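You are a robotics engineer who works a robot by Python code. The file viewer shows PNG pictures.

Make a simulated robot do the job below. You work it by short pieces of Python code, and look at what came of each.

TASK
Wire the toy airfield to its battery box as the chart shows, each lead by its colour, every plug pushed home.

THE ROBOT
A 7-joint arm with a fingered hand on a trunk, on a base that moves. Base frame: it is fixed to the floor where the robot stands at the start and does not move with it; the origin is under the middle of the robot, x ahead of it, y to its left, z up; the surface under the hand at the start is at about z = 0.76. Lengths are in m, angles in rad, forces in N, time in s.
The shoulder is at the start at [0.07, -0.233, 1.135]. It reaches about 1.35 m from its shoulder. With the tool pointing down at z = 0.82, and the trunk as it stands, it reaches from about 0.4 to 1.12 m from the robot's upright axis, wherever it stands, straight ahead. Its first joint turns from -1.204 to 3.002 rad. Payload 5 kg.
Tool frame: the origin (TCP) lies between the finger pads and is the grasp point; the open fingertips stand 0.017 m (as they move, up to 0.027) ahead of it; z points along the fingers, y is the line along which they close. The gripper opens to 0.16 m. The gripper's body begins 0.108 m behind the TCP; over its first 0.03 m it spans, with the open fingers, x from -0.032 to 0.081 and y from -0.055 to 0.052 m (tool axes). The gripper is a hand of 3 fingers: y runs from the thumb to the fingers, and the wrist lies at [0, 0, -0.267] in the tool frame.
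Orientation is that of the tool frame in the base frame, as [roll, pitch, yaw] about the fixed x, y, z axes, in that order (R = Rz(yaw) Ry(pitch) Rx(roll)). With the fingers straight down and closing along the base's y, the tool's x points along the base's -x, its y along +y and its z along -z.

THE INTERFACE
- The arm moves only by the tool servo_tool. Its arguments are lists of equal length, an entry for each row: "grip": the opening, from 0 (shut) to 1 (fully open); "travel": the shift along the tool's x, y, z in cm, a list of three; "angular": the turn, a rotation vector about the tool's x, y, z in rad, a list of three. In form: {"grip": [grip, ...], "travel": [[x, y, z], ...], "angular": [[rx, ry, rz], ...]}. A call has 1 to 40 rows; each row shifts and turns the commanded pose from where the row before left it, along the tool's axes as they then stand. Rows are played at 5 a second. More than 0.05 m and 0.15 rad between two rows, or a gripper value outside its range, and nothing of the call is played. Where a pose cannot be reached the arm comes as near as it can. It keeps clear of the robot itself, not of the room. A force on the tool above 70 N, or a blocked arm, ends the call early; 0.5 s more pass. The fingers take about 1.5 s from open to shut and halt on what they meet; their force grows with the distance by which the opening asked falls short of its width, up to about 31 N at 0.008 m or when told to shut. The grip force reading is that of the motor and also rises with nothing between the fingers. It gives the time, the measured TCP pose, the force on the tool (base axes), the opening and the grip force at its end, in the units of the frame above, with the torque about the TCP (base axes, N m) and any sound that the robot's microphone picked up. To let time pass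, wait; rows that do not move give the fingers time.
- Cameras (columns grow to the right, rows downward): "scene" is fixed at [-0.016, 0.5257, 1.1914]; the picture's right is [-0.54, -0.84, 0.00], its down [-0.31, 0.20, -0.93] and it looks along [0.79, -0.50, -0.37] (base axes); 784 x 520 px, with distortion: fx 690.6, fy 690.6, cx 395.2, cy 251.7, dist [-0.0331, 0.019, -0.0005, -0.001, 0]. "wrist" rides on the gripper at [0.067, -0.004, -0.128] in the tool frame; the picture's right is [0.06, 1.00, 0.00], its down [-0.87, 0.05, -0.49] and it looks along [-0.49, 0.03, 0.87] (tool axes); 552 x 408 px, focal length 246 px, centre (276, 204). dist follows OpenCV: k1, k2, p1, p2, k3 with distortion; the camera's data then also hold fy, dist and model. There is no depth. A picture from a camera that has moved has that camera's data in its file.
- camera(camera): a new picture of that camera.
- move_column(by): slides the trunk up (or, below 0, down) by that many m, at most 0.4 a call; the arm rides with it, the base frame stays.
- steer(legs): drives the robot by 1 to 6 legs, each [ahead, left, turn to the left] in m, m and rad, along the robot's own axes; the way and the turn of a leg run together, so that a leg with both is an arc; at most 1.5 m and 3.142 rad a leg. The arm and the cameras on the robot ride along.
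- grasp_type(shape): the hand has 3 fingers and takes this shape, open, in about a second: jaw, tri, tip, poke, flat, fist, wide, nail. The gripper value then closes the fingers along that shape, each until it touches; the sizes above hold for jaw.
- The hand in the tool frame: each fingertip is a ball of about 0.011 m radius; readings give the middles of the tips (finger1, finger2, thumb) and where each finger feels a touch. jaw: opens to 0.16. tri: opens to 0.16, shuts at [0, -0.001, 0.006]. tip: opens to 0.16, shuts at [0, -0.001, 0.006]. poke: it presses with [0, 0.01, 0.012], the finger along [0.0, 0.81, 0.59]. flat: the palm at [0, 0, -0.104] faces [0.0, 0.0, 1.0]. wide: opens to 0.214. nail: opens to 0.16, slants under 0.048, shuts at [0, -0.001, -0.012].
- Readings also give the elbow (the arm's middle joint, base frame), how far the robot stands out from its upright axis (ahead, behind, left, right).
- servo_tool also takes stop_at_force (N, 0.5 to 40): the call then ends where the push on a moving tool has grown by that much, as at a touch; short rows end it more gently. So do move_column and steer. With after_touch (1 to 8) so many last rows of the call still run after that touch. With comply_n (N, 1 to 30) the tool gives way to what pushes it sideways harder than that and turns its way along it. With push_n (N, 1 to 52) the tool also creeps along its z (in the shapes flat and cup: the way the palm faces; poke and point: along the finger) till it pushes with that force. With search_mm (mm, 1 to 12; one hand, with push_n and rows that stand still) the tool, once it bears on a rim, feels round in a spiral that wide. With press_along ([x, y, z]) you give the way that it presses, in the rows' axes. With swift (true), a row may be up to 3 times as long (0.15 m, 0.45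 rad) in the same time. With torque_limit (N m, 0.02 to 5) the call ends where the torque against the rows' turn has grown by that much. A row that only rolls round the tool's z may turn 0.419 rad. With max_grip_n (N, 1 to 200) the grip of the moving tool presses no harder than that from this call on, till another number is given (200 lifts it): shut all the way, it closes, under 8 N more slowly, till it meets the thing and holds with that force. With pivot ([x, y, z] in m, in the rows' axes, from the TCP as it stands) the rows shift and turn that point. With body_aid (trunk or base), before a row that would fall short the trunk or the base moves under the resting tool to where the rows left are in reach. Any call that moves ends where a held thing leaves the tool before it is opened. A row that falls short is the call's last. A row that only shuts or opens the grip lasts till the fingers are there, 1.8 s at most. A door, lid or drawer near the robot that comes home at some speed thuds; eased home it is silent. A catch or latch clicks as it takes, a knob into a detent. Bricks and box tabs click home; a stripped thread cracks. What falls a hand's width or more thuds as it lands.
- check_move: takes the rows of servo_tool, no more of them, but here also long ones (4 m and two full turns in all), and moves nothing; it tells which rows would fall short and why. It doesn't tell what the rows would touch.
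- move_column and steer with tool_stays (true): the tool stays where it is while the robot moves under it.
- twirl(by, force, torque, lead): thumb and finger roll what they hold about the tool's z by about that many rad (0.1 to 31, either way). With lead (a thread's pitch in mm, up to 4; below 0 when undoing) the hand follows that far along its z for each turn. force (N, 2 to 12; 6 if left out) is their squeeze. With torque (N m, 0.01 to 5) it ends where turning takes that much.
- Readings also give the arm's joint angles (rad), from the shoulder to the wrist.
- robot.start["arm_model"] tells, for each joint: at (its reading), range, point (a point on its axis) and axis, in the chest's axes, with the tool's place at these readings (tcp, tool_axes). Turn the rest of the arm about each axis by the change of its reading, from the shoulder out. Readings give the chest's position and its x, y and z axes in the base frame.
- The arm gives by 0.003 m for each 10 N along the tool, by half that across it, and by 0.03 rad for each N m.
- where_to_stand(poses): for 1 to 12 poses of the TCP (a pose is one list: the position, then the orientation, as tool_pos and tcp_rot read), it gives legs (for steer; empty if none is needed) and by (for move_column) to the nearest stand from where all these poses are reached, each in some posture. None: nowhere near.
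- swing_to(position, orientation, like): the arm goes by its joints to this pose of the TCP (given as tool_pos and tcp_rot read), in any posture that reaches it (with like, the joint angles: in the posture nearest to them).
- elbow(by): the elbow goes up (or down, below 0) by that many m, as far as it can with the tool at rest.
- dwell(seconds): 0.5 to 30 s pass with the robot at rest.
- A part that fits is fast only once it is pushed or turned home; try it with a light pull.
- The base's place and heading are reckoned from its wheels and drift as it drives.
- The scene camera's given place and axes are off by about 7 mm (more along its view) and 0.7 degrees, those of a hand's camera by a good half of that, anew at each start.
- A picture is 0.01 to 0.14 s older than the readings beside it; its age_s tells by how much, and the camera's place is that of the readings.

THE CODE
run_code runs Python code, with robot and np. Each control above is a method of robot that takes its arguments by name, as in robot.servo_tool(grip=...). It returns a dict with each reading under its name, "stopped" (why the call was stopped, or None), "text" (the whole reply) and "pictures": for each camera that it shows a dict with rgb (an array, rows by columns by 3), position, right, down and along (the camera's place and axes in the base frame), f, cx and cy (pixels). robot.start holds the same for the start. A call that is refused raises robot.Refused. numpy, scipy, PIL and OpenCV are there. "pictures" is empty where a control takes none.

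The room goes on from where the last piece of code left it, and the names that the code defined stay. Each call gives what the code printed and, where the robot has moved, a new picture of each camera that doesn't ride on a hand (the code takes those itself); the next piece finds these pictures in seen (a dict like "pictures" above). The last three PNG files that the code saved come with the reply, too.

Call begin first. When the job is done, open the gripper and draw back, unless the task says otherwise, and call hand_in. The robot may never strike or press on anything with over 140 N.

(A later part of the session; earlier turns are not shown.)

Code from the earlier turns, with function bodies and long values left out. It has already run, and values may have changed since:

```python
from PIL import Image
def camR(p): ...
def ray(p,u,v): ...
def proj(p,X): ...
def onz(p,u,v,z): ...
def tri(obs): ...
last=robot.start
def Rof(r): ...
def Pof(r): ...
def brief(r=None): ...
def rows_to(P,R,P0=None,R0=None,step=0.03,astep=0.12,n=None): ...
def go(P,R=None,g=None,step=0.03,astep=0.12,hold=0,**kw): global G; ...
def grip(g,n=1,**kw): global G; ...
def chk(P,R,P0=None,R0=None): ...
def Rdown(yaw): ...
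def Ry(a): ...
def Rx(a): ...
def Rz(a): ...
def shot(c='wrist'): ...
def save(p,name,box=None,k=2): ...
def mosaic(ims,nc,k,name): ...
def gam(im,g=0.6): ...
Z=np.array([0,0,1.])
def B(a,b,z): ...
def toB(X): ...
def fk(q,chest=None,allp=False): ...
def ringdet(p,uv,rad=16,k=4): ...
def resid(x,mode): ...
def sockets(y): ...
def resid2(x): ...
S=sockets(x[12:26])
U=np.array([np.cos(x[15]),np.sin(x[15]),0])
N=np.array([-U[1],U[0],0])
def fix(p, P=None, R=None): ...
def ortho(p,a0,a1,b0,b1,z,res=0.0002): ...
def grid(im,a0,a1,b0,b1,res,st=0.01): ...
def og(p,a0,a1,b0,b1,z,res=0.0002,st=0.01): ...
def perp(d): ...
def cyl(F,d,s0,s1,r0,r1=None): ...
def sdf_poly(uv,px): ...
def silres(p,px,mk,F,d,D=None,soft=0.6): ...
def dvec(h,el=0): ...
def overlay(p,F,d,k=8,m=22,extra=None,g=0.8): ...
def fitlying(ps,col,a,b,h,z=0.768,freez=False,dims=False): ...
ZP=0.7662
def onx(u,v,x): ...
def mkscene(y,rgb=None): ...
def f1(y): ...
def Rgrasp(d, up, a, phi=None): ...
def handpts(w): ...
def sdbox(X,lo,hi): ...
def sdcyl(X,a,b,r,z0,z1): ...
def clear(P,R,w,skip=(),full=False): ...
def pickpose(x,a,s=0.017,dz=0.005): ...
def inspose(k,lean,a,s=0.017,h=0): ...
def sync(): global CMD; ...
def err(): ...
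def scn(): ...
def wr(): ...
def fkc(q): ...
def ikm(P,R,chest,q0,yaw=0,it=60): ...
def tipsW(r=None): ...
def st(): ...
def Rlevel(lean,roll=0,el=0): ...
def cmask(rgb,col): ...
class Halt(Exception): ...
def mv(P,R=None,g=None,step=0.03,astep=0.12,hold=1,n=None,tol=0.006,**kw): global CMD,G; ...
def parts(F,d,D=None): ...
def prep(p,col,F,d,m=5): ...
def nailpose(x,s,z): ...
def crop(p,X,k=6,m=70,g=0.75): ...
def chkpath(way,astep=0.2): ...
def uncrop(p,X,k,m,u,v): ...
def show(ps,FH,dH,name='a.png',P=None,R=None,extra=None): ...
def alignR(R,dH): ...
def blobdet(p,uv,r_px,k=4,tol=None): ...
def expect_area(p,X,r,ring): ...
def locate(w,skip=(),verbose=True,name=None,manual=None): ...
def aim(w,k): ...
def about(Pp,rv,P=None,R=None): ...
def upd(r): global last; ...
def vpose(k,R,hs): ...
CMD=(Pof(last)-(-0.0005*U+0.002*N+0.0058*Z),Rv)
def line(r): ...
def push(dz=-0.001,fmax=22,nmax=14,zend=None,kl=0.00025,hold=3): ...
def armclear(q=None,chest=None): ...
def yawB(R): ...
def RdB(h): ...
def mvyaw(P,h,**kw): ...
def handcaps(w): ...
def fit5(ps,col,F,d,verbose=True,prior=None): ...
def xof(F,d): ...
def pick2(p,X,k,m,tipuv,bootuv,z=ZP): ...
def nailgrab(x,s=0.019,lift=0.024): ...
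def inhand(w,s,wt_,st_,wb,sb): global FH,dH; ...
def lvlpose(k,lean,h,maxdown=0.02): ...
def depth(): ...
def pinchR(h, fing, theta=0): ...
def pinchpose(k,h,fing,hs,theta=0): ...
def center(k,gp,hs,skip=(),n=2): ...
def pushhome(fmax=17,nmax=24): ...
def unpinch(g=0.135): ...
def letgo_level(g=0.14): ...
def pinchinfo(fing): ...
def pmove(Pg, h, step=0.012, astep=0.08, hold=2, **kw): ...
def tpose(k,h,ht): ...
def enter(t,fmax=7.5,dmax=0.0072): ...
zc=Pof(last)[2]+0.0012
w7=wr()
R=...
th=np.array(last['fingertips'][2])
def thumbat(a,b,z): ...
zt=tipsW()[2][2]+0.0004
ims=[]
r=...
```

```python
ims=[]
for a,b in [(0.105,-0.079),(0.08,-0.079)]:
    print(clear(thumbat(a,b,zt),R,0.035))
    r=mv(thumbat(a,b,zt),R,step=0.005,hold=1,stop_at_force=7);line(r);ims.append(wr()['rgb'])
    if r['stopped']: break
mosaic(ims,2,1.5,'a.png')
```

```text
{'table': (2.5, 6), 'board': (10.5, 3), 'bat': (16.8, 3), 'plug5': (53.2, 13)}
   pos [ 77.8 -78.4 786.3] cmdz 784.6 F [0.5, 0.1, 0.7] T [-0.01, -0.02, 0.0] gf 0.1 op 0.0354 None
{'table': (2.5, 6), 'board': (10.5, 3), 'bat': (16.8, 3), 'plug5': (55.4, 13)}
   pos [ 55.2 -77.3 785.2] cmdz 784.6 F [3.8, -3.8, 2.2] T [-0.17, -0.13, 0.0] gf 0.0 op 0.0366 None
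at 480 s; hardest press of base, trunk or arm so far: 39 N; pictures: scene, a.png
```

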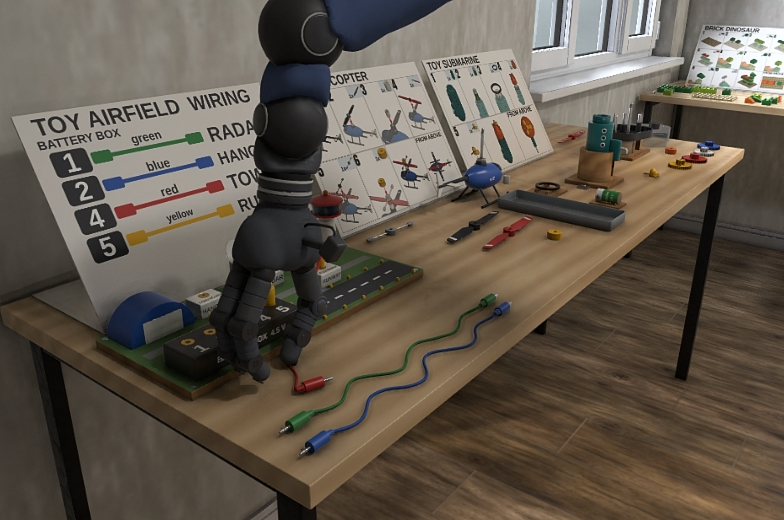

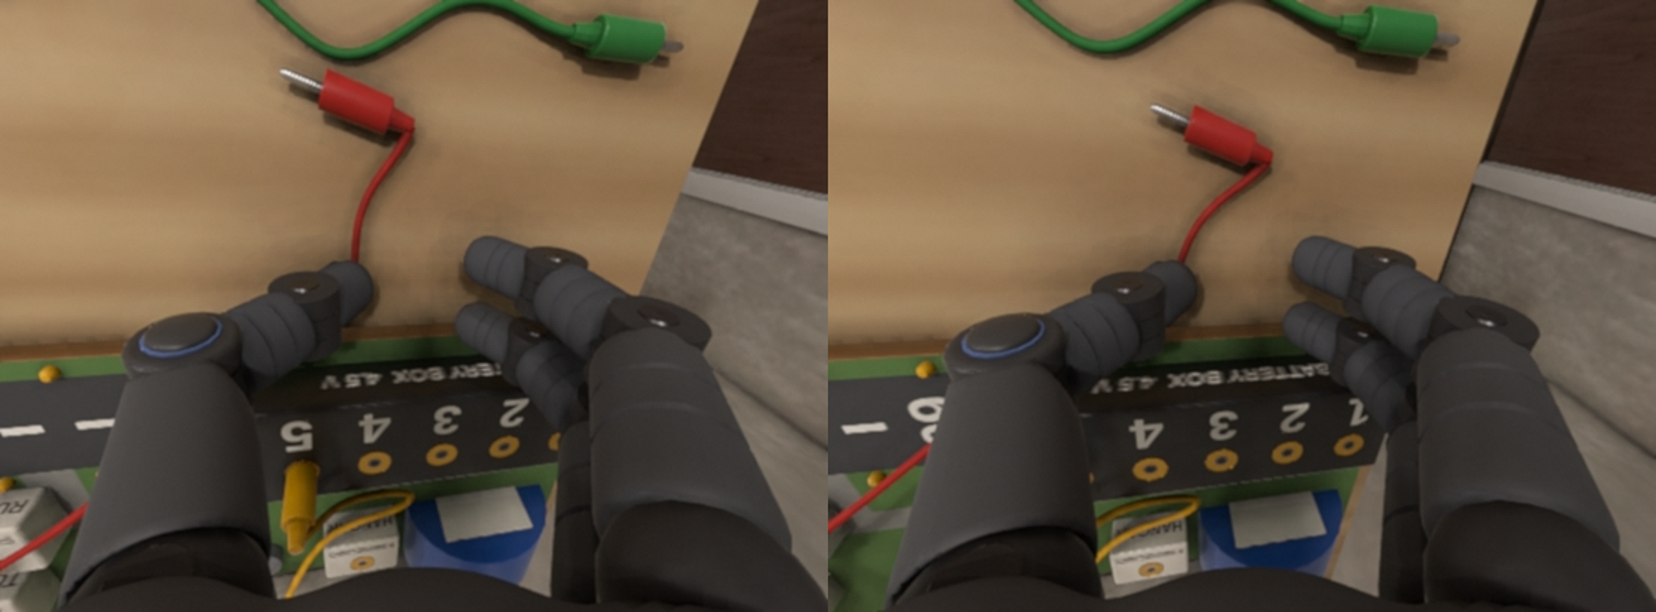

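```python
r=mv(CMD[0]+U*0.008+Z*0.002,step=0.003,hold=1);line(r)
r=mv(CMD[0]+U*0.012+Z*0.006-N*0.006,step=0.003,hold=1);line(r)
r=mv(CMD[0]+Z*0.03+U*0.005-N*0.005,step=0.005,hold=1,stop_at_force=3);line(r)
mv(B(0.09,-0.11,0.87),RdB(np.radians(-150)),step=0.012);r=grip(0.6,2)
w7=wr();s5=scn()
Image.fromarray(og(w7,0.0,0.22,-0.21,-0.01,0.763,0.00022,0.02)).save('a.png')
Image.fromarray(overlay(s5,S['TOWER'],-Z,k=10,m=40)).save('b.png')
```

```text
pos [ 60.  -75.2 787.9] cmdz 786.6 F [0.0, -0.6, 0.1] T [-0.03, -0.02, 0.0] gf 0.0 op 0.0336 None
   pos [ 74.4 -83.1 793.3] cmdz 792.6 F [0.3, -0.2, 0.1] T [0.0, 0.0, -0.01] gf 0.0 op 0.0347 None
   pos [ 76.2 -89.3 823.1] cmdz 822.6 F [-0.5, 0.0, 0.8] T [-0.01, 0.0, 0.01] gf 0.1 op 0.0347 None
at 489 s; hardest press of base, trunk or arm so far: 39 N; pictures: scene, a.png, b.png
```

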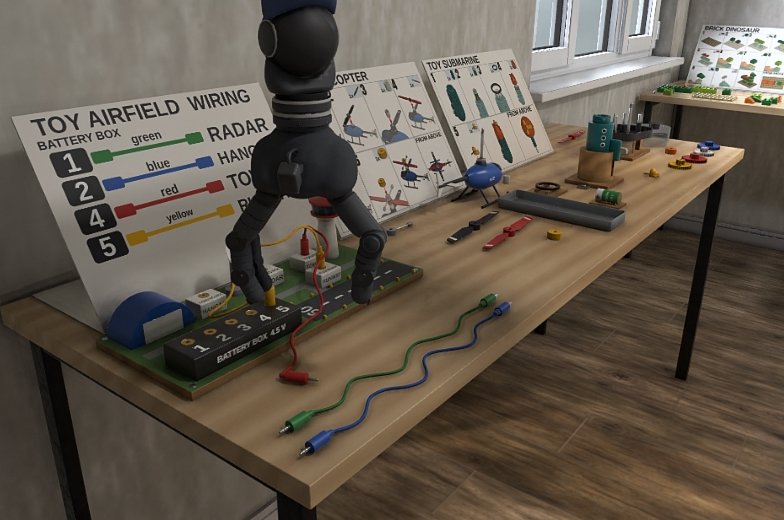

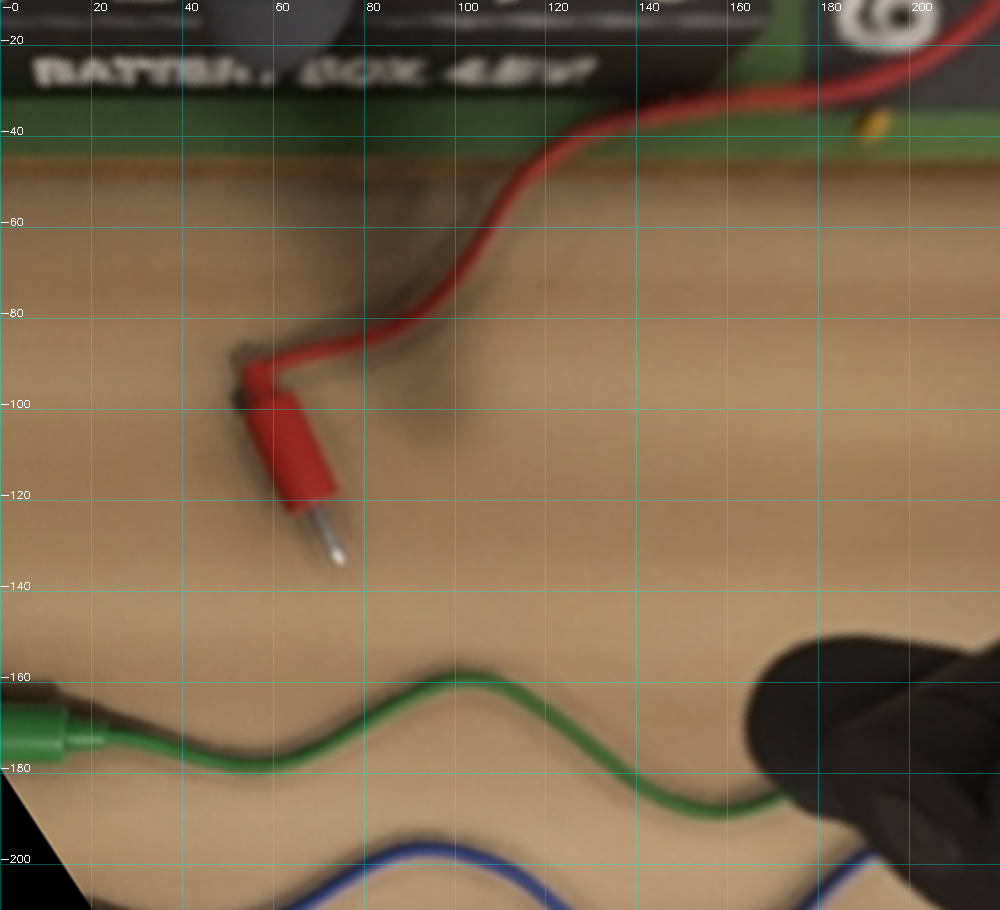

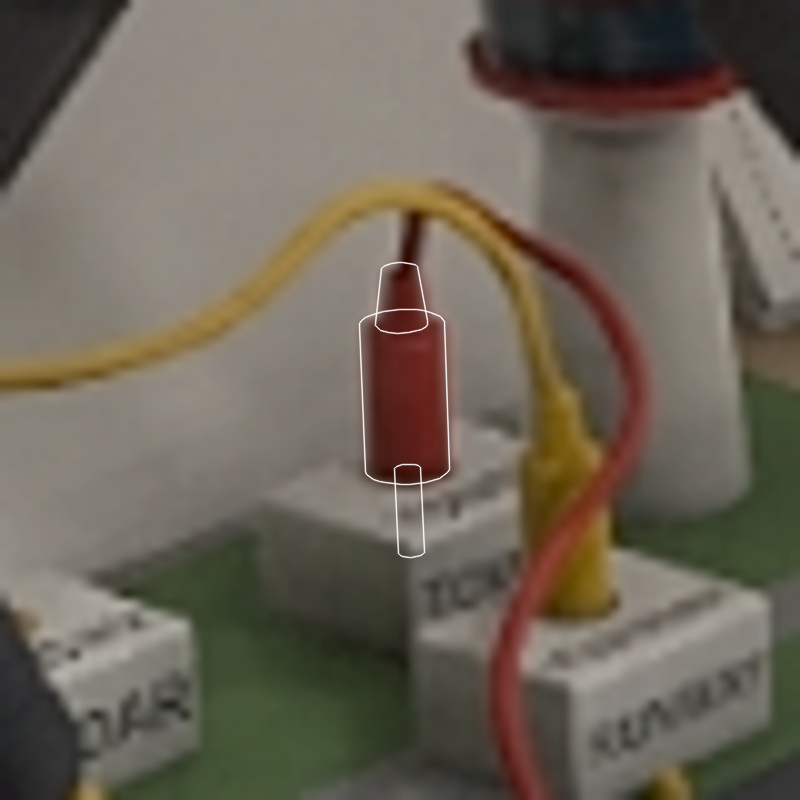

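```python
x=fitlying([w7],'red',0.068,-0.120,np.radians(-65),z=ZP)[:4];print(x,np.degrees(x[2]))
r=upd(robot.grasp_type(shape='nail'));r=grip(0.145,2);MODE='nail'
d=dvec(x[2]);R=RdB(x[2]);P=B(x[0],x[1],0.79)-d*0.0135
print(clear(P-Z*0.03,R,0.023))
mvyaw(P+Z*0.07,x[2]);mv(P,R,step=0.012,hold=3,stop_at_force=4);err()
w6=wr();s5=scn();x=fitlying([w6],'red',*x[:3],z=ZP)[:4];print(x,np.degrees(x[2]))
mosaic([overlay(w6,B(x[0],x[1],x[3]),dvec(x[2]),k=6,m=64),overlay(s5,B(x[0],x[1],x[3]),dvec(x[2]),k=8,m=48)],2,1,'a.png')
```

```text
[ 0.0684 -0.1211 -1.1429  0.7662] -65.48609233146273
{'table': (1.5, 6), 'board': (29.7, 7), 'bat': (31.5, 8), 'plug5': (60.1, 8)}
   meas-cmd mm (a,b,z) [-0.8  1.   0.5] rot [-0.0066  0.002   0.0037]
[ 0.0692 -0.1205 -1.1457  0.7662] -65.64190805899563
at 499 s; hardest press of base, trunk or arm so far: 39 N; pictures: scene, a.png
```

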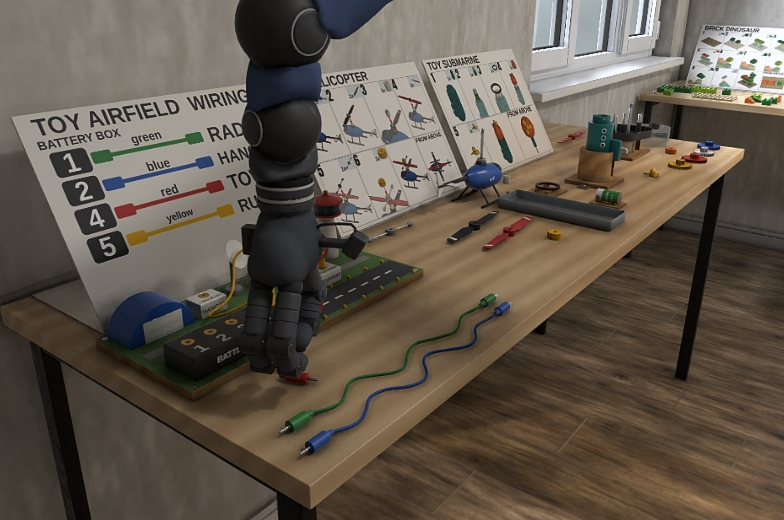

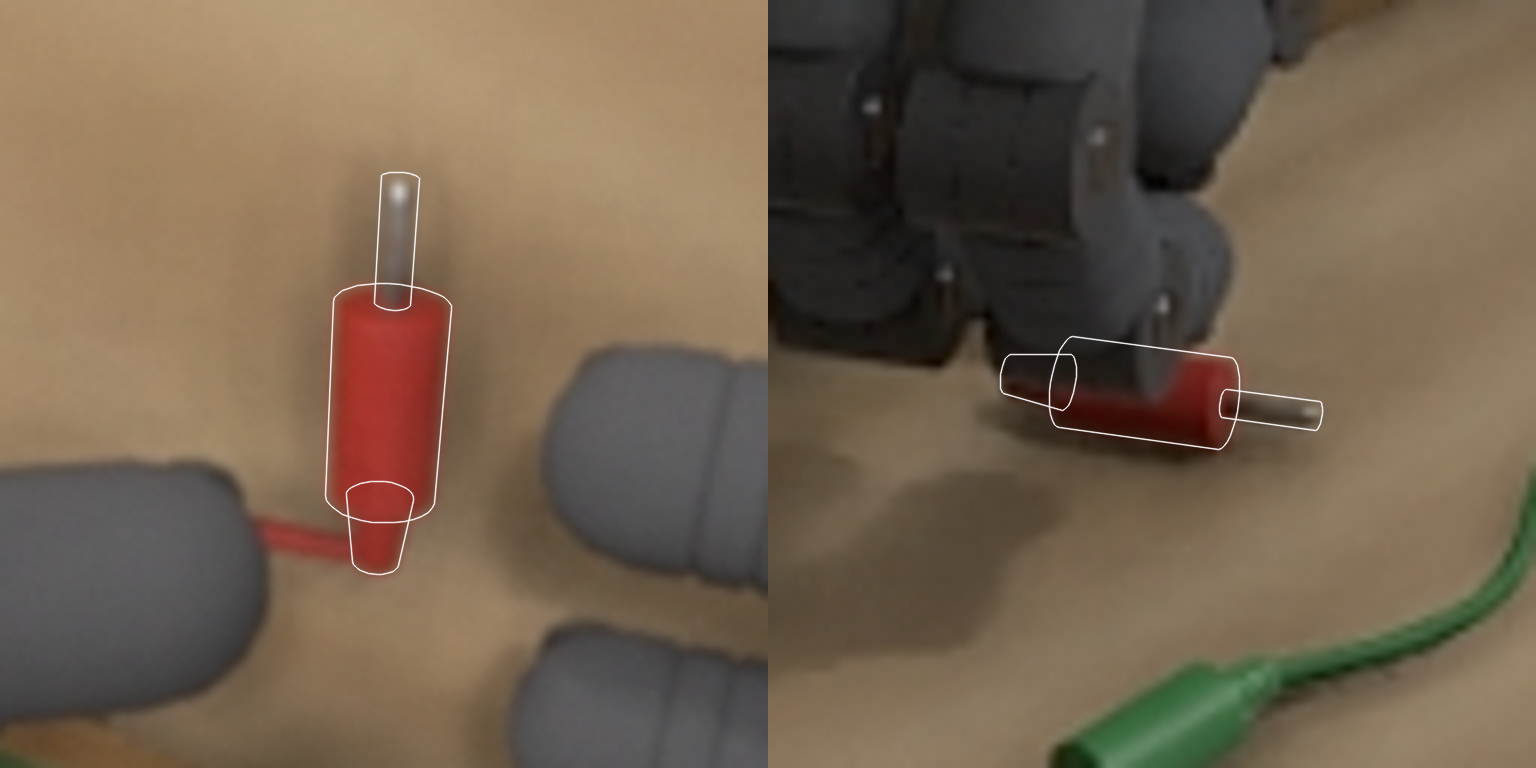

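```python
def nailgrab_at(P,R,lift=0.024,force=12):
    P=P*[1,1,0]+Z*0.768
    mv(P,R,step=0.005,hold=2,stop_at_force=5)
    e=Pof(last)-P;err()
    r=mv(P-e*[0.8,0.8,0]-Z*0.013,step=0.0015,hold=0,stop_at_force=2.5);line(r)
    if not r['stopped'] or abs(r['tool_pos'][2]-0.7595)>0.0028: st();raise Halt('touch height')
    r=grip(0.0,3,max_grip_n=5,push_n=3);sync();line(r)
    r=mv(CMD[0]+Z*lift,step=0.008,hold=2);line(r)
    r=grip(0.0,3,max_grip_n=force);st()
d=dvec(x[2]);nailgrab_at(B(x[0],x[1],0)-d*0.013,RdB(x[2]),lift=0.016,force=8)
h1=np.radians(-170);Pn=B(0.052,-0.118,0.778)
print(chkpath([(Pn,RdB(h1))]),[list(clear(CMD[0]+(Pn-CMD[0])*t,RdB(x[2]+(h1-x[2])*t),0.004,skip=['table']).items())[0] for t in (0.3,0.6,0.8,1)],clear(Pn-Z*0.018,RdB(h1),0.02))
mv(Pn,RdB(h1),astep=0.1,hold=2);line(last)
save(wr(),'w.png')
```

```text
meas-cmd mm (a,b,z) [0.5 0.5 1. ] rot [-0.0066  0.002   0.001 ]
STOPPED stopped in row 9: the force on the tool changed by as much as was asked; the commanded pos
   pos [  61.7 -107.4  757.8] cmdz 757.8 F [0.8, -0.1, 2.8] T [-0.02, 0.02, 0.0] gf 0.1 op 0.0236 [[0.0164, 0.0173, -0.0008], [-0.0147, 0.0171, -0.0007], [-0.0006, -0.0227, -0.002]]
   pos [  63.7 -108.   758.9] cmdz 758.9 F [-0.09, 0.7, 2.82] T [-0.01, 0.02, 0.0] gf 4.6 op 0.0082 [[0.0149, 0.007, -0.0071], [-0.0142, 0.009, -0.0052], [0.001, -0.0108, -0.0065]]
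   pos [  63.5 -107.6  773.5] cmdz 774.9 F [-0.53, 0.21, 0.21] T [0.0, -0.01, 0.04] gf 5.0 op 0.0066 [[0.0132, 0.0038, -0.0092], [-0.0137, 0.0036, -0.0089], [0.0009, -0.0073, -0.0093]]
t 505.8 pos [0.6272, 0.2557, 0.7735] rot [3.135, 0.001, -2.356] F [0.6, -0.5, -0.2] T [0.02, 0.01, 0.0] open 0.0053 gf 8.3 stop None
   tips [[0.0152, 0.0123, -0.0118], [-0.0144, 0.0119, -0.0123], [-0.0004, -0.0156, -0.0129]] q [1.592, -0.164, -2.121, 1.531, -1.014, 0.04, 0.916] {'mean force': [0.27, 0.05, 0.15], 'touch': [[0.014, 0.0045, -0.0098], [-0.0149, 0.0047, -0.0089], [0.0013, -0.007, -0.009]], "joints allow a turn about the tool's z of": [2.269, -4.189], 'hardest press of base, trunk or arm so far': '39 N'}
   tipsB [[0.0586, -0.1264, 0.7854], [0.0468, -0.0993, 0.7859], [0.0776, -0.1007, 0.7863]]
(10, 'every row is in reach') [('board', (39.2, 4)), ('bat', (26.4, 4)), ('bat', (21.7, 4)), ('bat', (22.6, 4))] {'table': (1.5, 6), 'bat': (6.6, 5), 'board': (13.6, 4), 'plug5': (69.0, 5)}
   pos [  51.2 -117.8  777.8] cmdz 778.0 F [-0.02, 0.32, -0.04] T [0.02, 0.01, -0.03] gf 8.0 op 0.0052 [[0.0139, 0.0042, -0.0099], [-0.0152, 0.0032, -0.0083], [0.0015, -0.0065, -0.0098]]
at 510 s; hardest press of base, trunk or arm so far: 39 N; pictures: scene, w.png
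```

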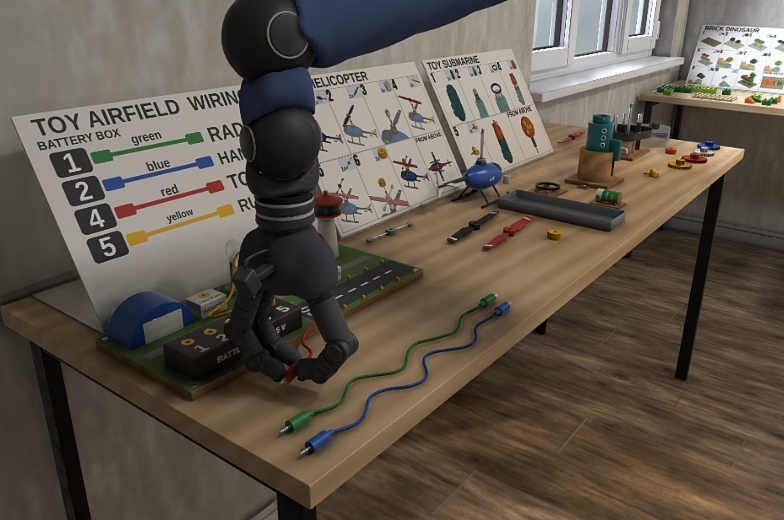

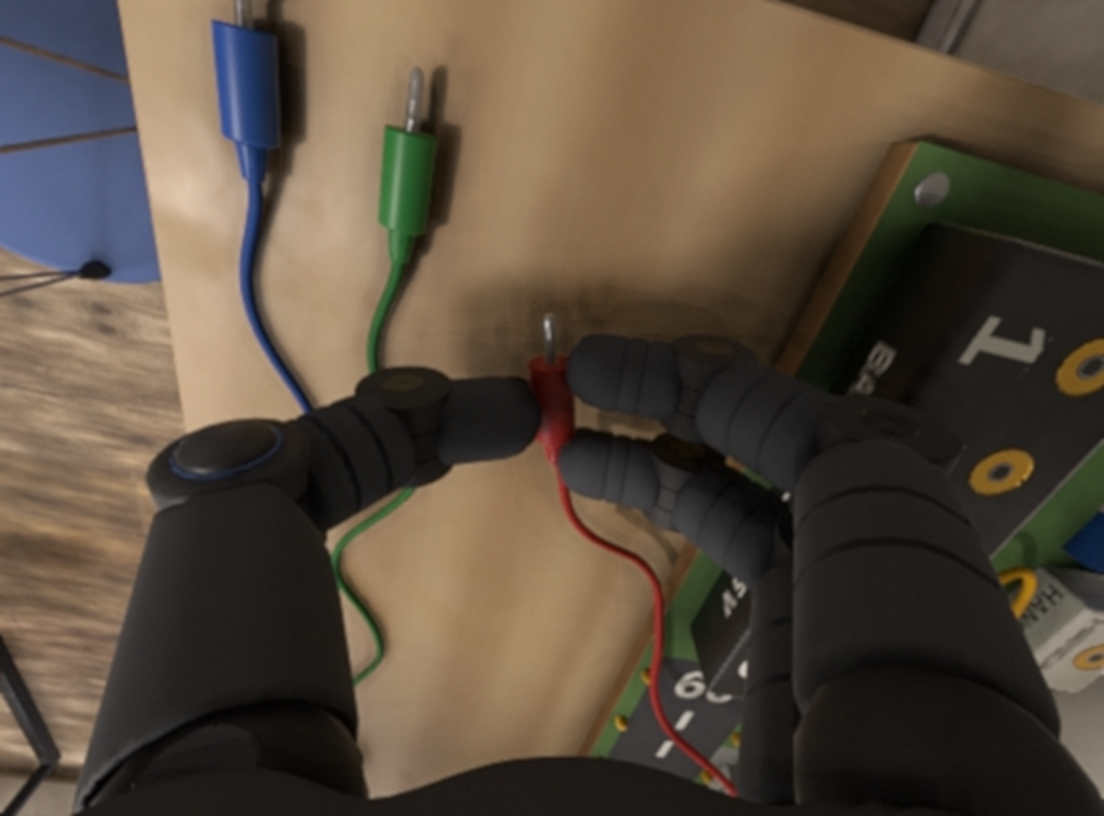

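```python
import inspect
w=wr(); s=scn()
save(w,'w.png'); save(s,'s.png')
```

```text
at 510 s; hardest press of base, trunk or arm so far: 39 N; pictures: w.png, s.png
```

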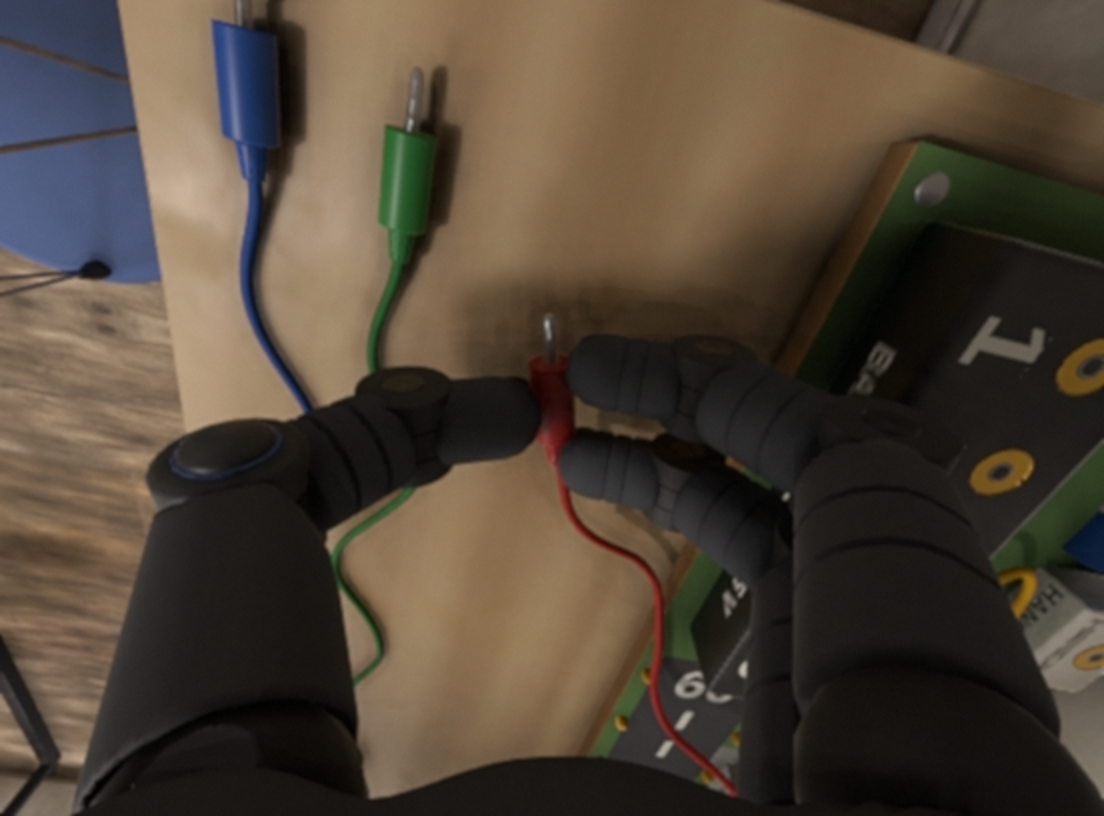

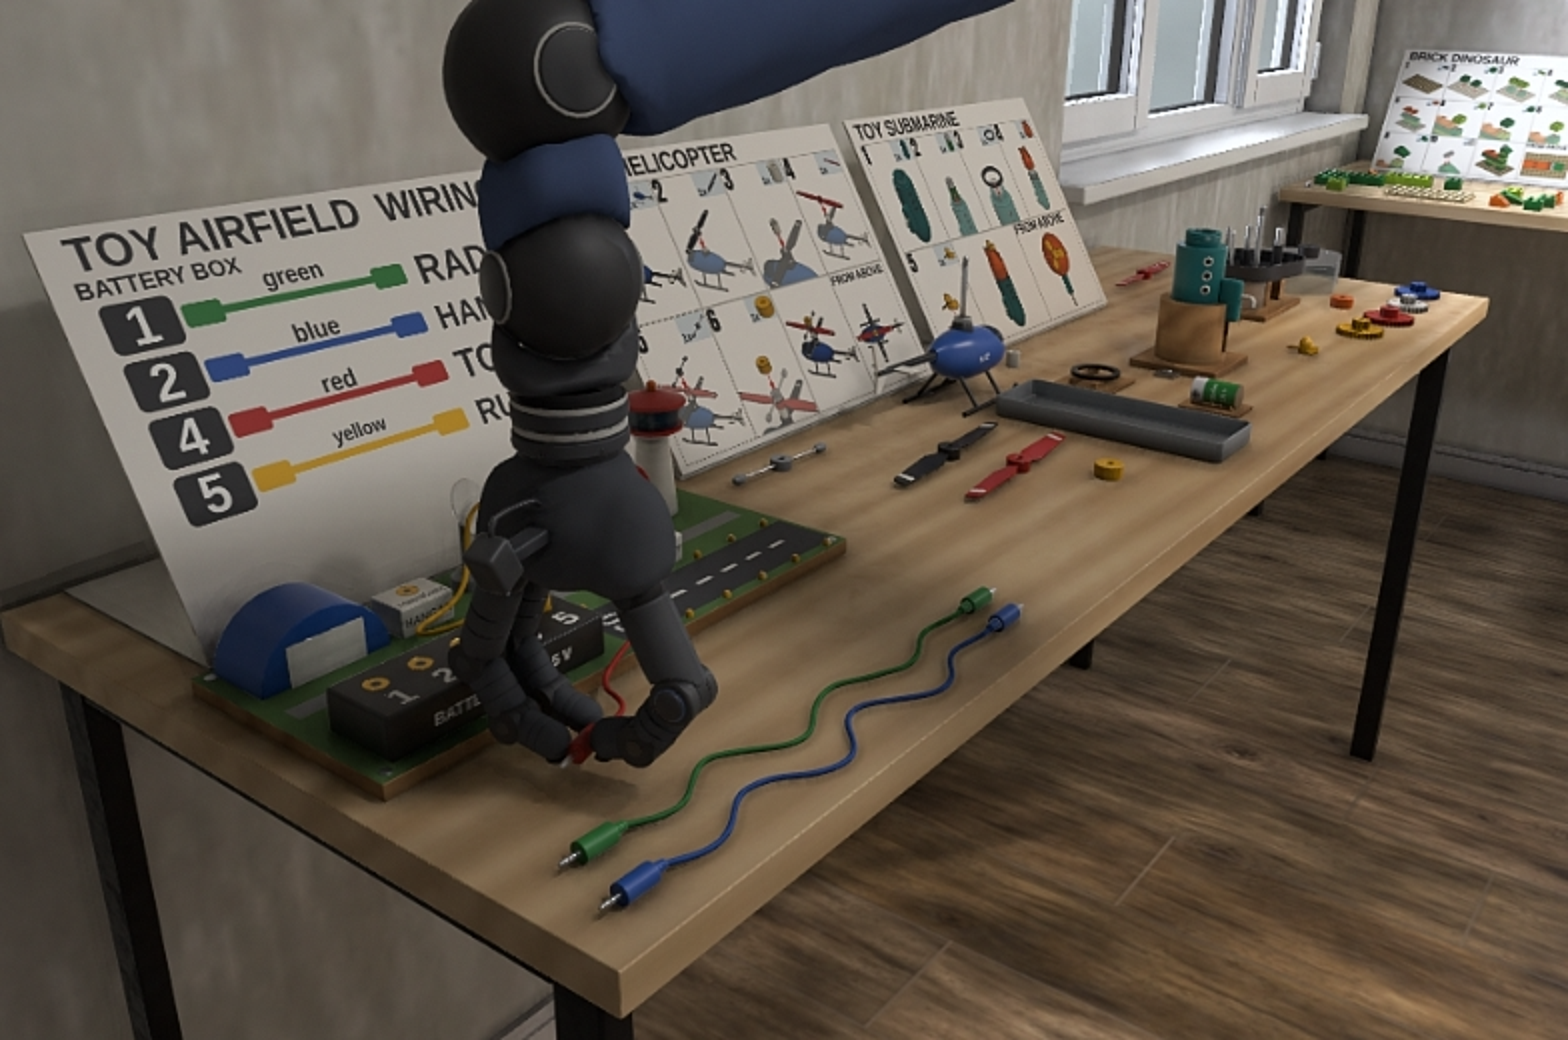

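```python
r=mv(CMD[0]-Z*0.010,step=0.003,hold=1,stop_at_force=3);line(r)
r=mv(CMD[0]-Z*0.012,step=0.0015,hold=0,stop_at_force=2.5);line(r)
sync()
r=grip(0.145,3);line(r)
w=wr()
r=mv(CMD[0]+Z*0.03,step=0.008,hold=2);line(r)
w2=wr();save(w,'w.png');save(w2,'w2.png')
```

```text
   pos [  51.4 -117.1  767.3] cmdz 768.0 F [0.5, -1.2, 0.2] T [-0.01, -0.01, 0.01] gf 8.0 op 0.0052 [[0.0138, 0.0043, -0.0102], [-0.0149, 0.0039, -0.0087], [0.001, -0.0066, -0.0093]]
STOPPED stopped in row 8: the force on the tool changed by as much as was asked; the commanded pos
   pos [  51.  -118.3  758.7] cmdz 758.7 F [-0.2, -0.3, 0.3] T [0.0, -0.01, -0.02] gf 8.0 op 0.0052 [[0.0142, 0.0034, -0.0102], [-0.014, 0.0037, -0.0092], [0.001, -0.0072, -0.0096]]
   pos [  50.9 -118.3  758.8] cmdz 758.7 F [0.15, -0.18, 0.68] T [-0.01, 0.03, -0.07] gf 0.0 op 0.0228 [[0.0162, 0.0183, -0.0011], None, None]
   pos [  51.2 -117.9  788.2] cmdz 788.7 F [-0.07, -0.41, 0.42] T [0.02, 0.02, 0.02] gf 0.0 op 0.0231 None
at 516 s; hardest press of base, trunk or arm so far: 39 N; pictures: scene, w.png, w2.png
```

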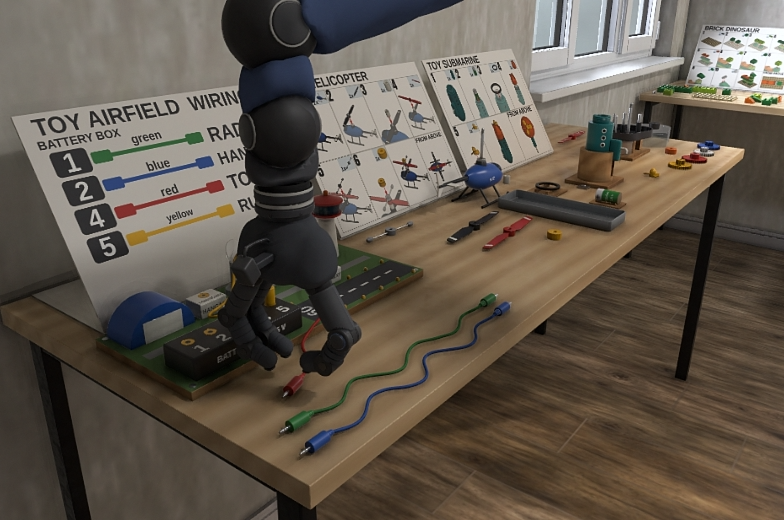

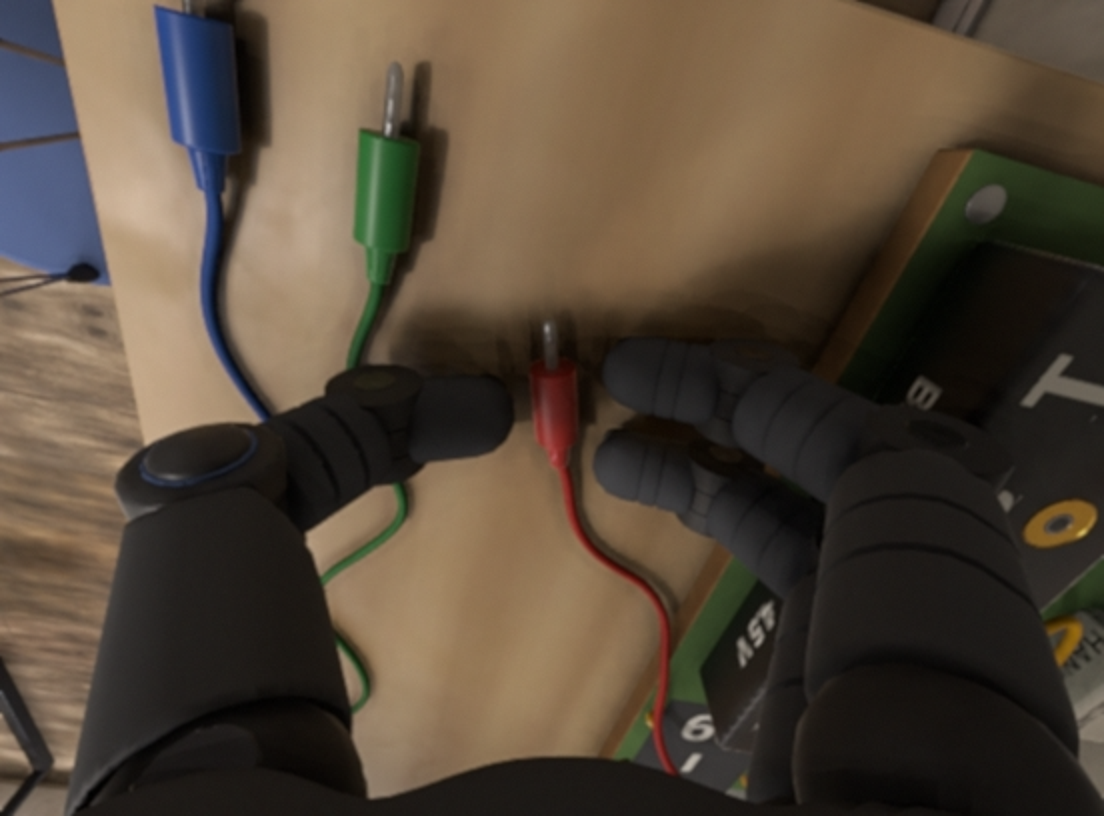

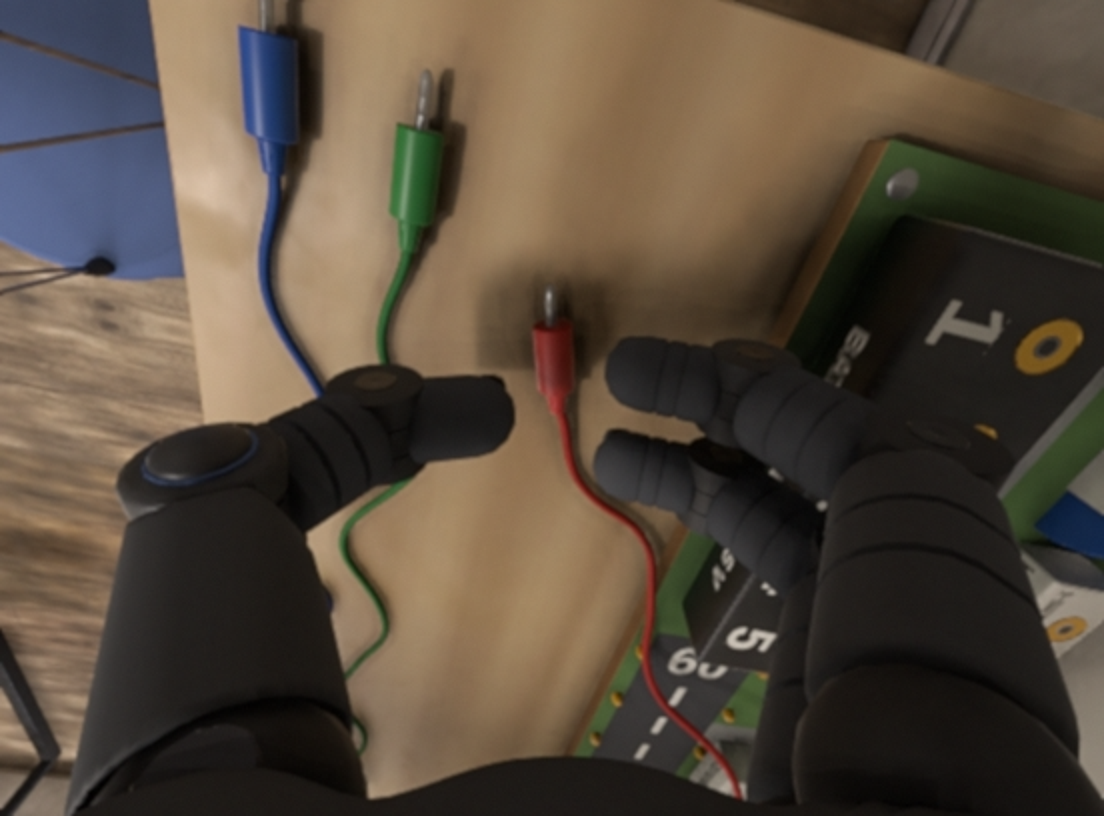

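```python
x=fitlying([w2],'red',0.039,-0.12,np.radians(190),z=ZP);print(x[:2],np.degrees(x[2]))
mv(CMD[0]*[1,1,0]+Z*0.87,step=0.03)
P,R=nailpose(x,0.019,0.87)
hh=(x[2]-np.pi+np.pi)%(2*np.pi)-np.pi;print(np.degrees(hh))
mvyaw(P,hh)
P,R=nailpose(x,0.019,0.79)
r=mv(P,R,step=0.02,hold=3,stop_at_force=5);line(r)
w=wr();x=fitlying([w],'red',x[0],x[1],x[2],z=ZP);print(x[:2],np.degrees(x[2]))
save(w,'w.png')
```

```text
[ 0.0367 -0.1226] 196.6556289865219
16.655628986521904
   pos [  56.4 -117.6  791.7] cmdz 790.0 F [0.34, 0.02, -0.22] T [0.02, 0.02, -0.01] gf 0.0 op 0.0231 None
[ 0.0377 -0.1223] 197.93514256281784
at 528 s; hardest press of base, trunk or arm so far: 39 N; pictures: scene, w.png
```

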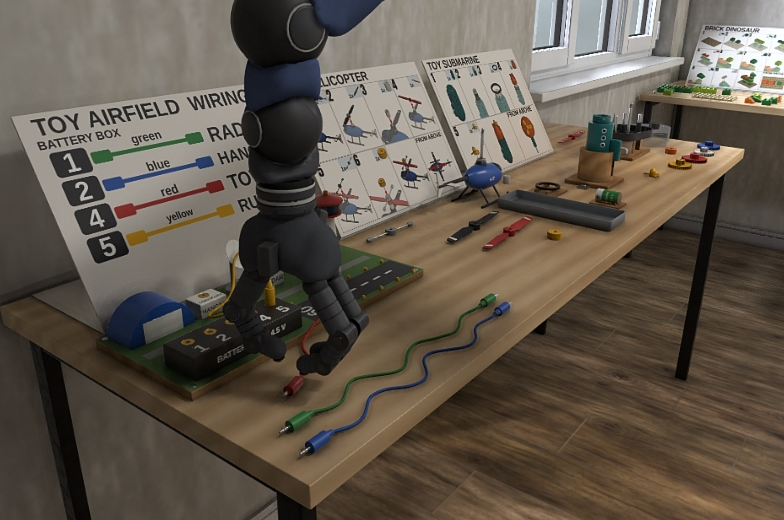

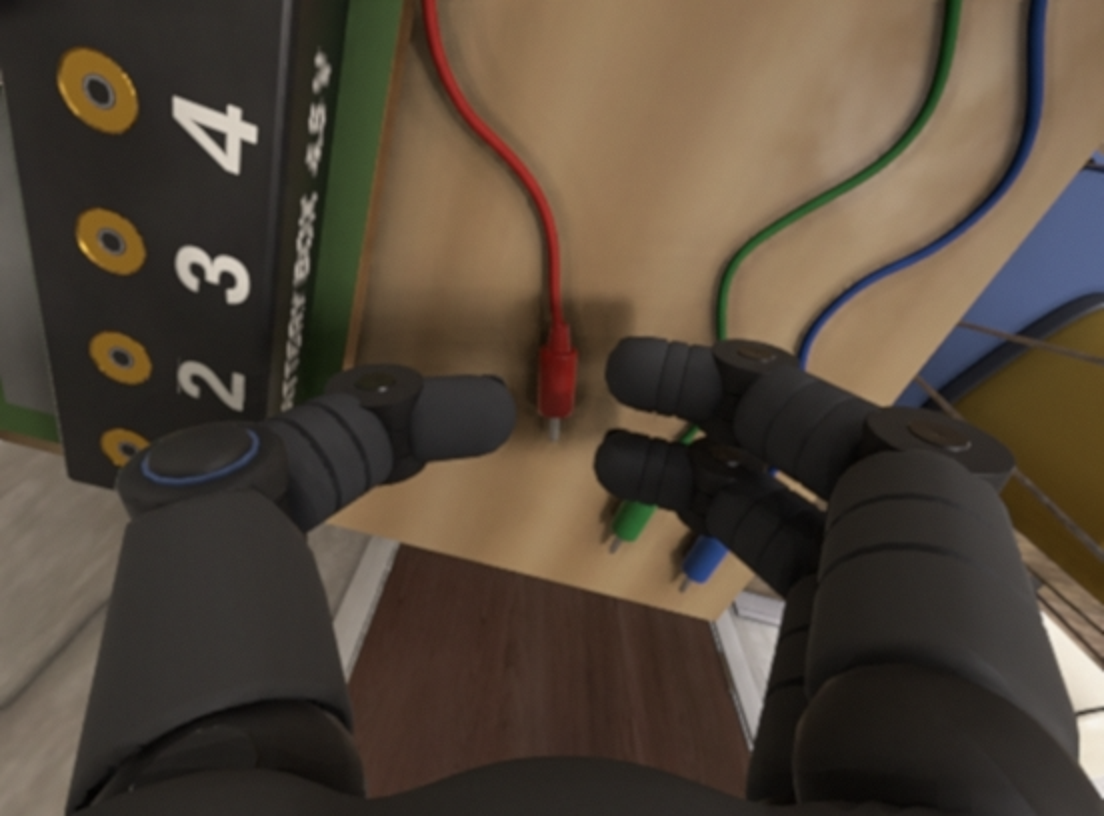

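```python
nailgrab(x)
w=wr();s=scn();save(w,'w.png');mosaic([crop(w,w['tcp']),crop(s,w['tcp'],12,35)],2,1,'a.png')
```

```text
meas-cmd mm (a,b,z) [-0.1 -0.4  0.3] rot [-0.0016  0.009   0.0027]
STOPPED stopped in row 9: the force on the tool changed by as much as was asked; the commanded pos
   pos [  55.9 -115.3  758.4] cmdz 758.4 F [-0.5, -0.5, 1.4] T [-0.04, 0.04, -0.01] gf 0.1 op 0.0234 [[0.0106, 0.0168, -0.0012], [-0.0184, 0.0183, -0.0009], None]
   pos [  57.  -116.4  758.2] cmdz 758.2 F [-0.15, 0.0, 1.73] T [-0.01, 0.06, 0.01] gf 4.6 op 0.0066 [[0.0137, 0.0058, -0.0075], [-0.0149, 0.008, -0.0059], [-0.0003, -0.0081, -0.0095]]
   pos [  56.5 -114.8  781. ] cmdz 782.2 F [-0.04, 0.24, 0.07] T [0.03, 0.0, -0.01] gf 4.4 op 0.0065 [[0.0133, 0.0041, -0.009], [-0.0145, 0.0036, -0.0089], [-0.0008, -0.0058, -0.0106]]
t 535.4 pos [0.618, 0.2598, 0.7809] rot [-3.141, -0.006, -0.899] F [-0.2, 0.4, -0.5] T [-0.02, 0.01, 0.02] open 0.0043 gf 12.1 stop None
   tips [[0.0151, 0.0109, -0.012], [-0.015, 0.0124, -0.012], [0.0001, -0.0154, -0.0146]] q [1.56, -0.169, -2.103, 1.527, -1.047, 0.003, -0.539] {'mean force': [0.24, -0.01, 0.16], 'touch': [[0.0132, 0.0041, -0.008], [-0.0139, 0.0043, -0.0105], [-0.0009, -0.0057, -0.0097]], "joints allow a turn about the tool's z of": [3.665, -2.618], 'hardest press of base, trunk or arm so far': '39 N'}
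   tipsB [[0.074, -0.1205, 0.793], [0.0458, -0.1311, 0.7928], [0.0517, -0.1001, 0.7955]]
at 535 s; hardest press of base, trunk or arm so far: 39 N; pictures: scene, w.png, a.png
```

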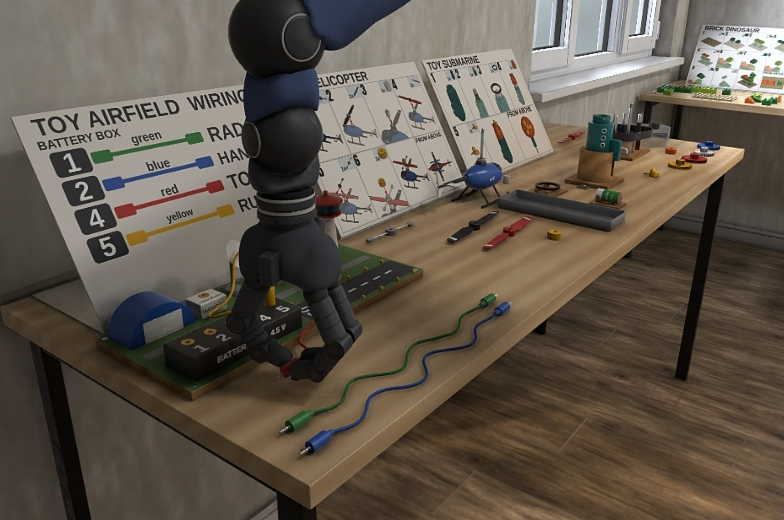

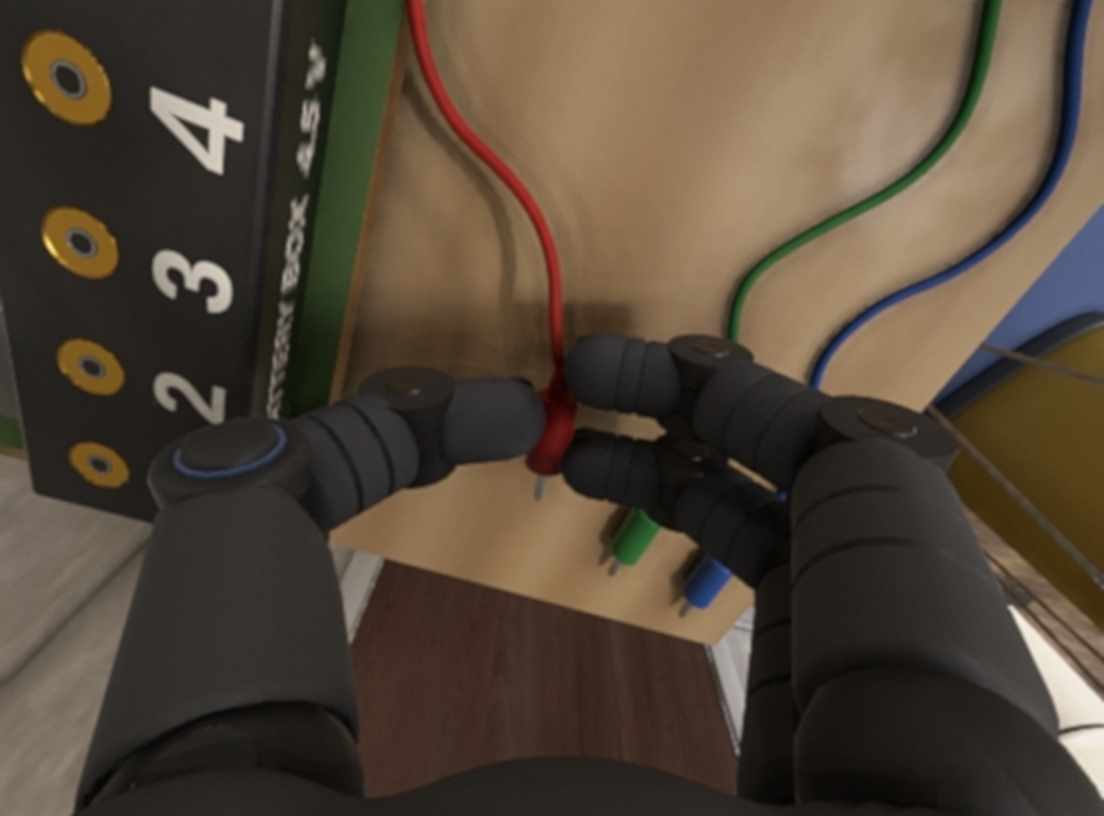

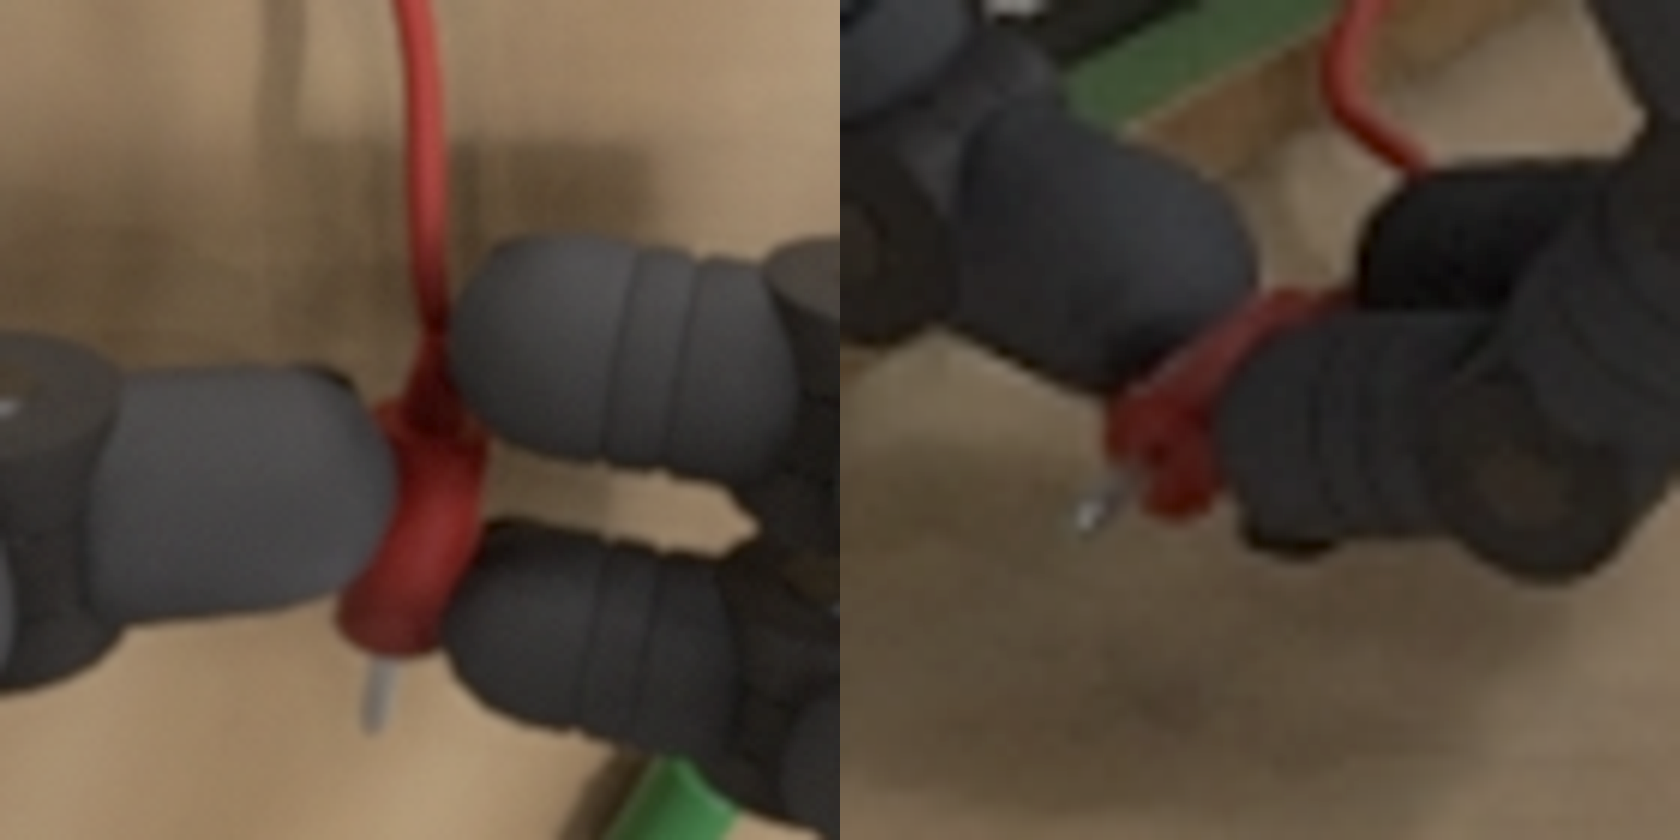

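```python
r=mv(B(.08,-.115,.84),step=0.015,hold=1);line(r)
r=mv(B(.2,-.11,.93),step=0.02,hold=2);line(r)
r=mv(B(.22,-.09,.99),step=0.02,hold=3);line(r)
w=wr();s=scn();save(w,'w.png');save(s,'s.png')
```

```text
pos [  79.4 -115.3  841.2] cmdz 840.0 F [-0.1, -0.7, -0.8] T [0.01, 0.01, -0.03] gf 12.3 op 0.004 [[0.0131, 0.0034, -0.008], [-0.0142, 0.0043, -0.0085], [-0.0011, -0.0058, -0.0092]]
   pos [ 200. -111.  928.] cmdz 930.0 F [0.27, -0.33, 0.01] T [0.01, 0.01, 0.0] gf 11.9 op 0.0037 [[0.0135, 0.0028, -0.0082], [-0.0134, 0.0038, -0.0082], [-0.0005, -0.0061, -0.0096]]
   pos [221.  -90.7 988.3] cmdz 990.0 F [0.15, -0.11, 0.1] T [0.0, 0.01, 0.02] gf 11.8 op 0.0037 [[0.0138, 0.0029, -0.0084], [-0.0149, 0.0045, -0.0109], [-0.0014, -0.0062, -0.0102]]
at 541 s; hardest press of base, trunk or arm so far: 39 N; pictures: scene, w.png, s.png
```

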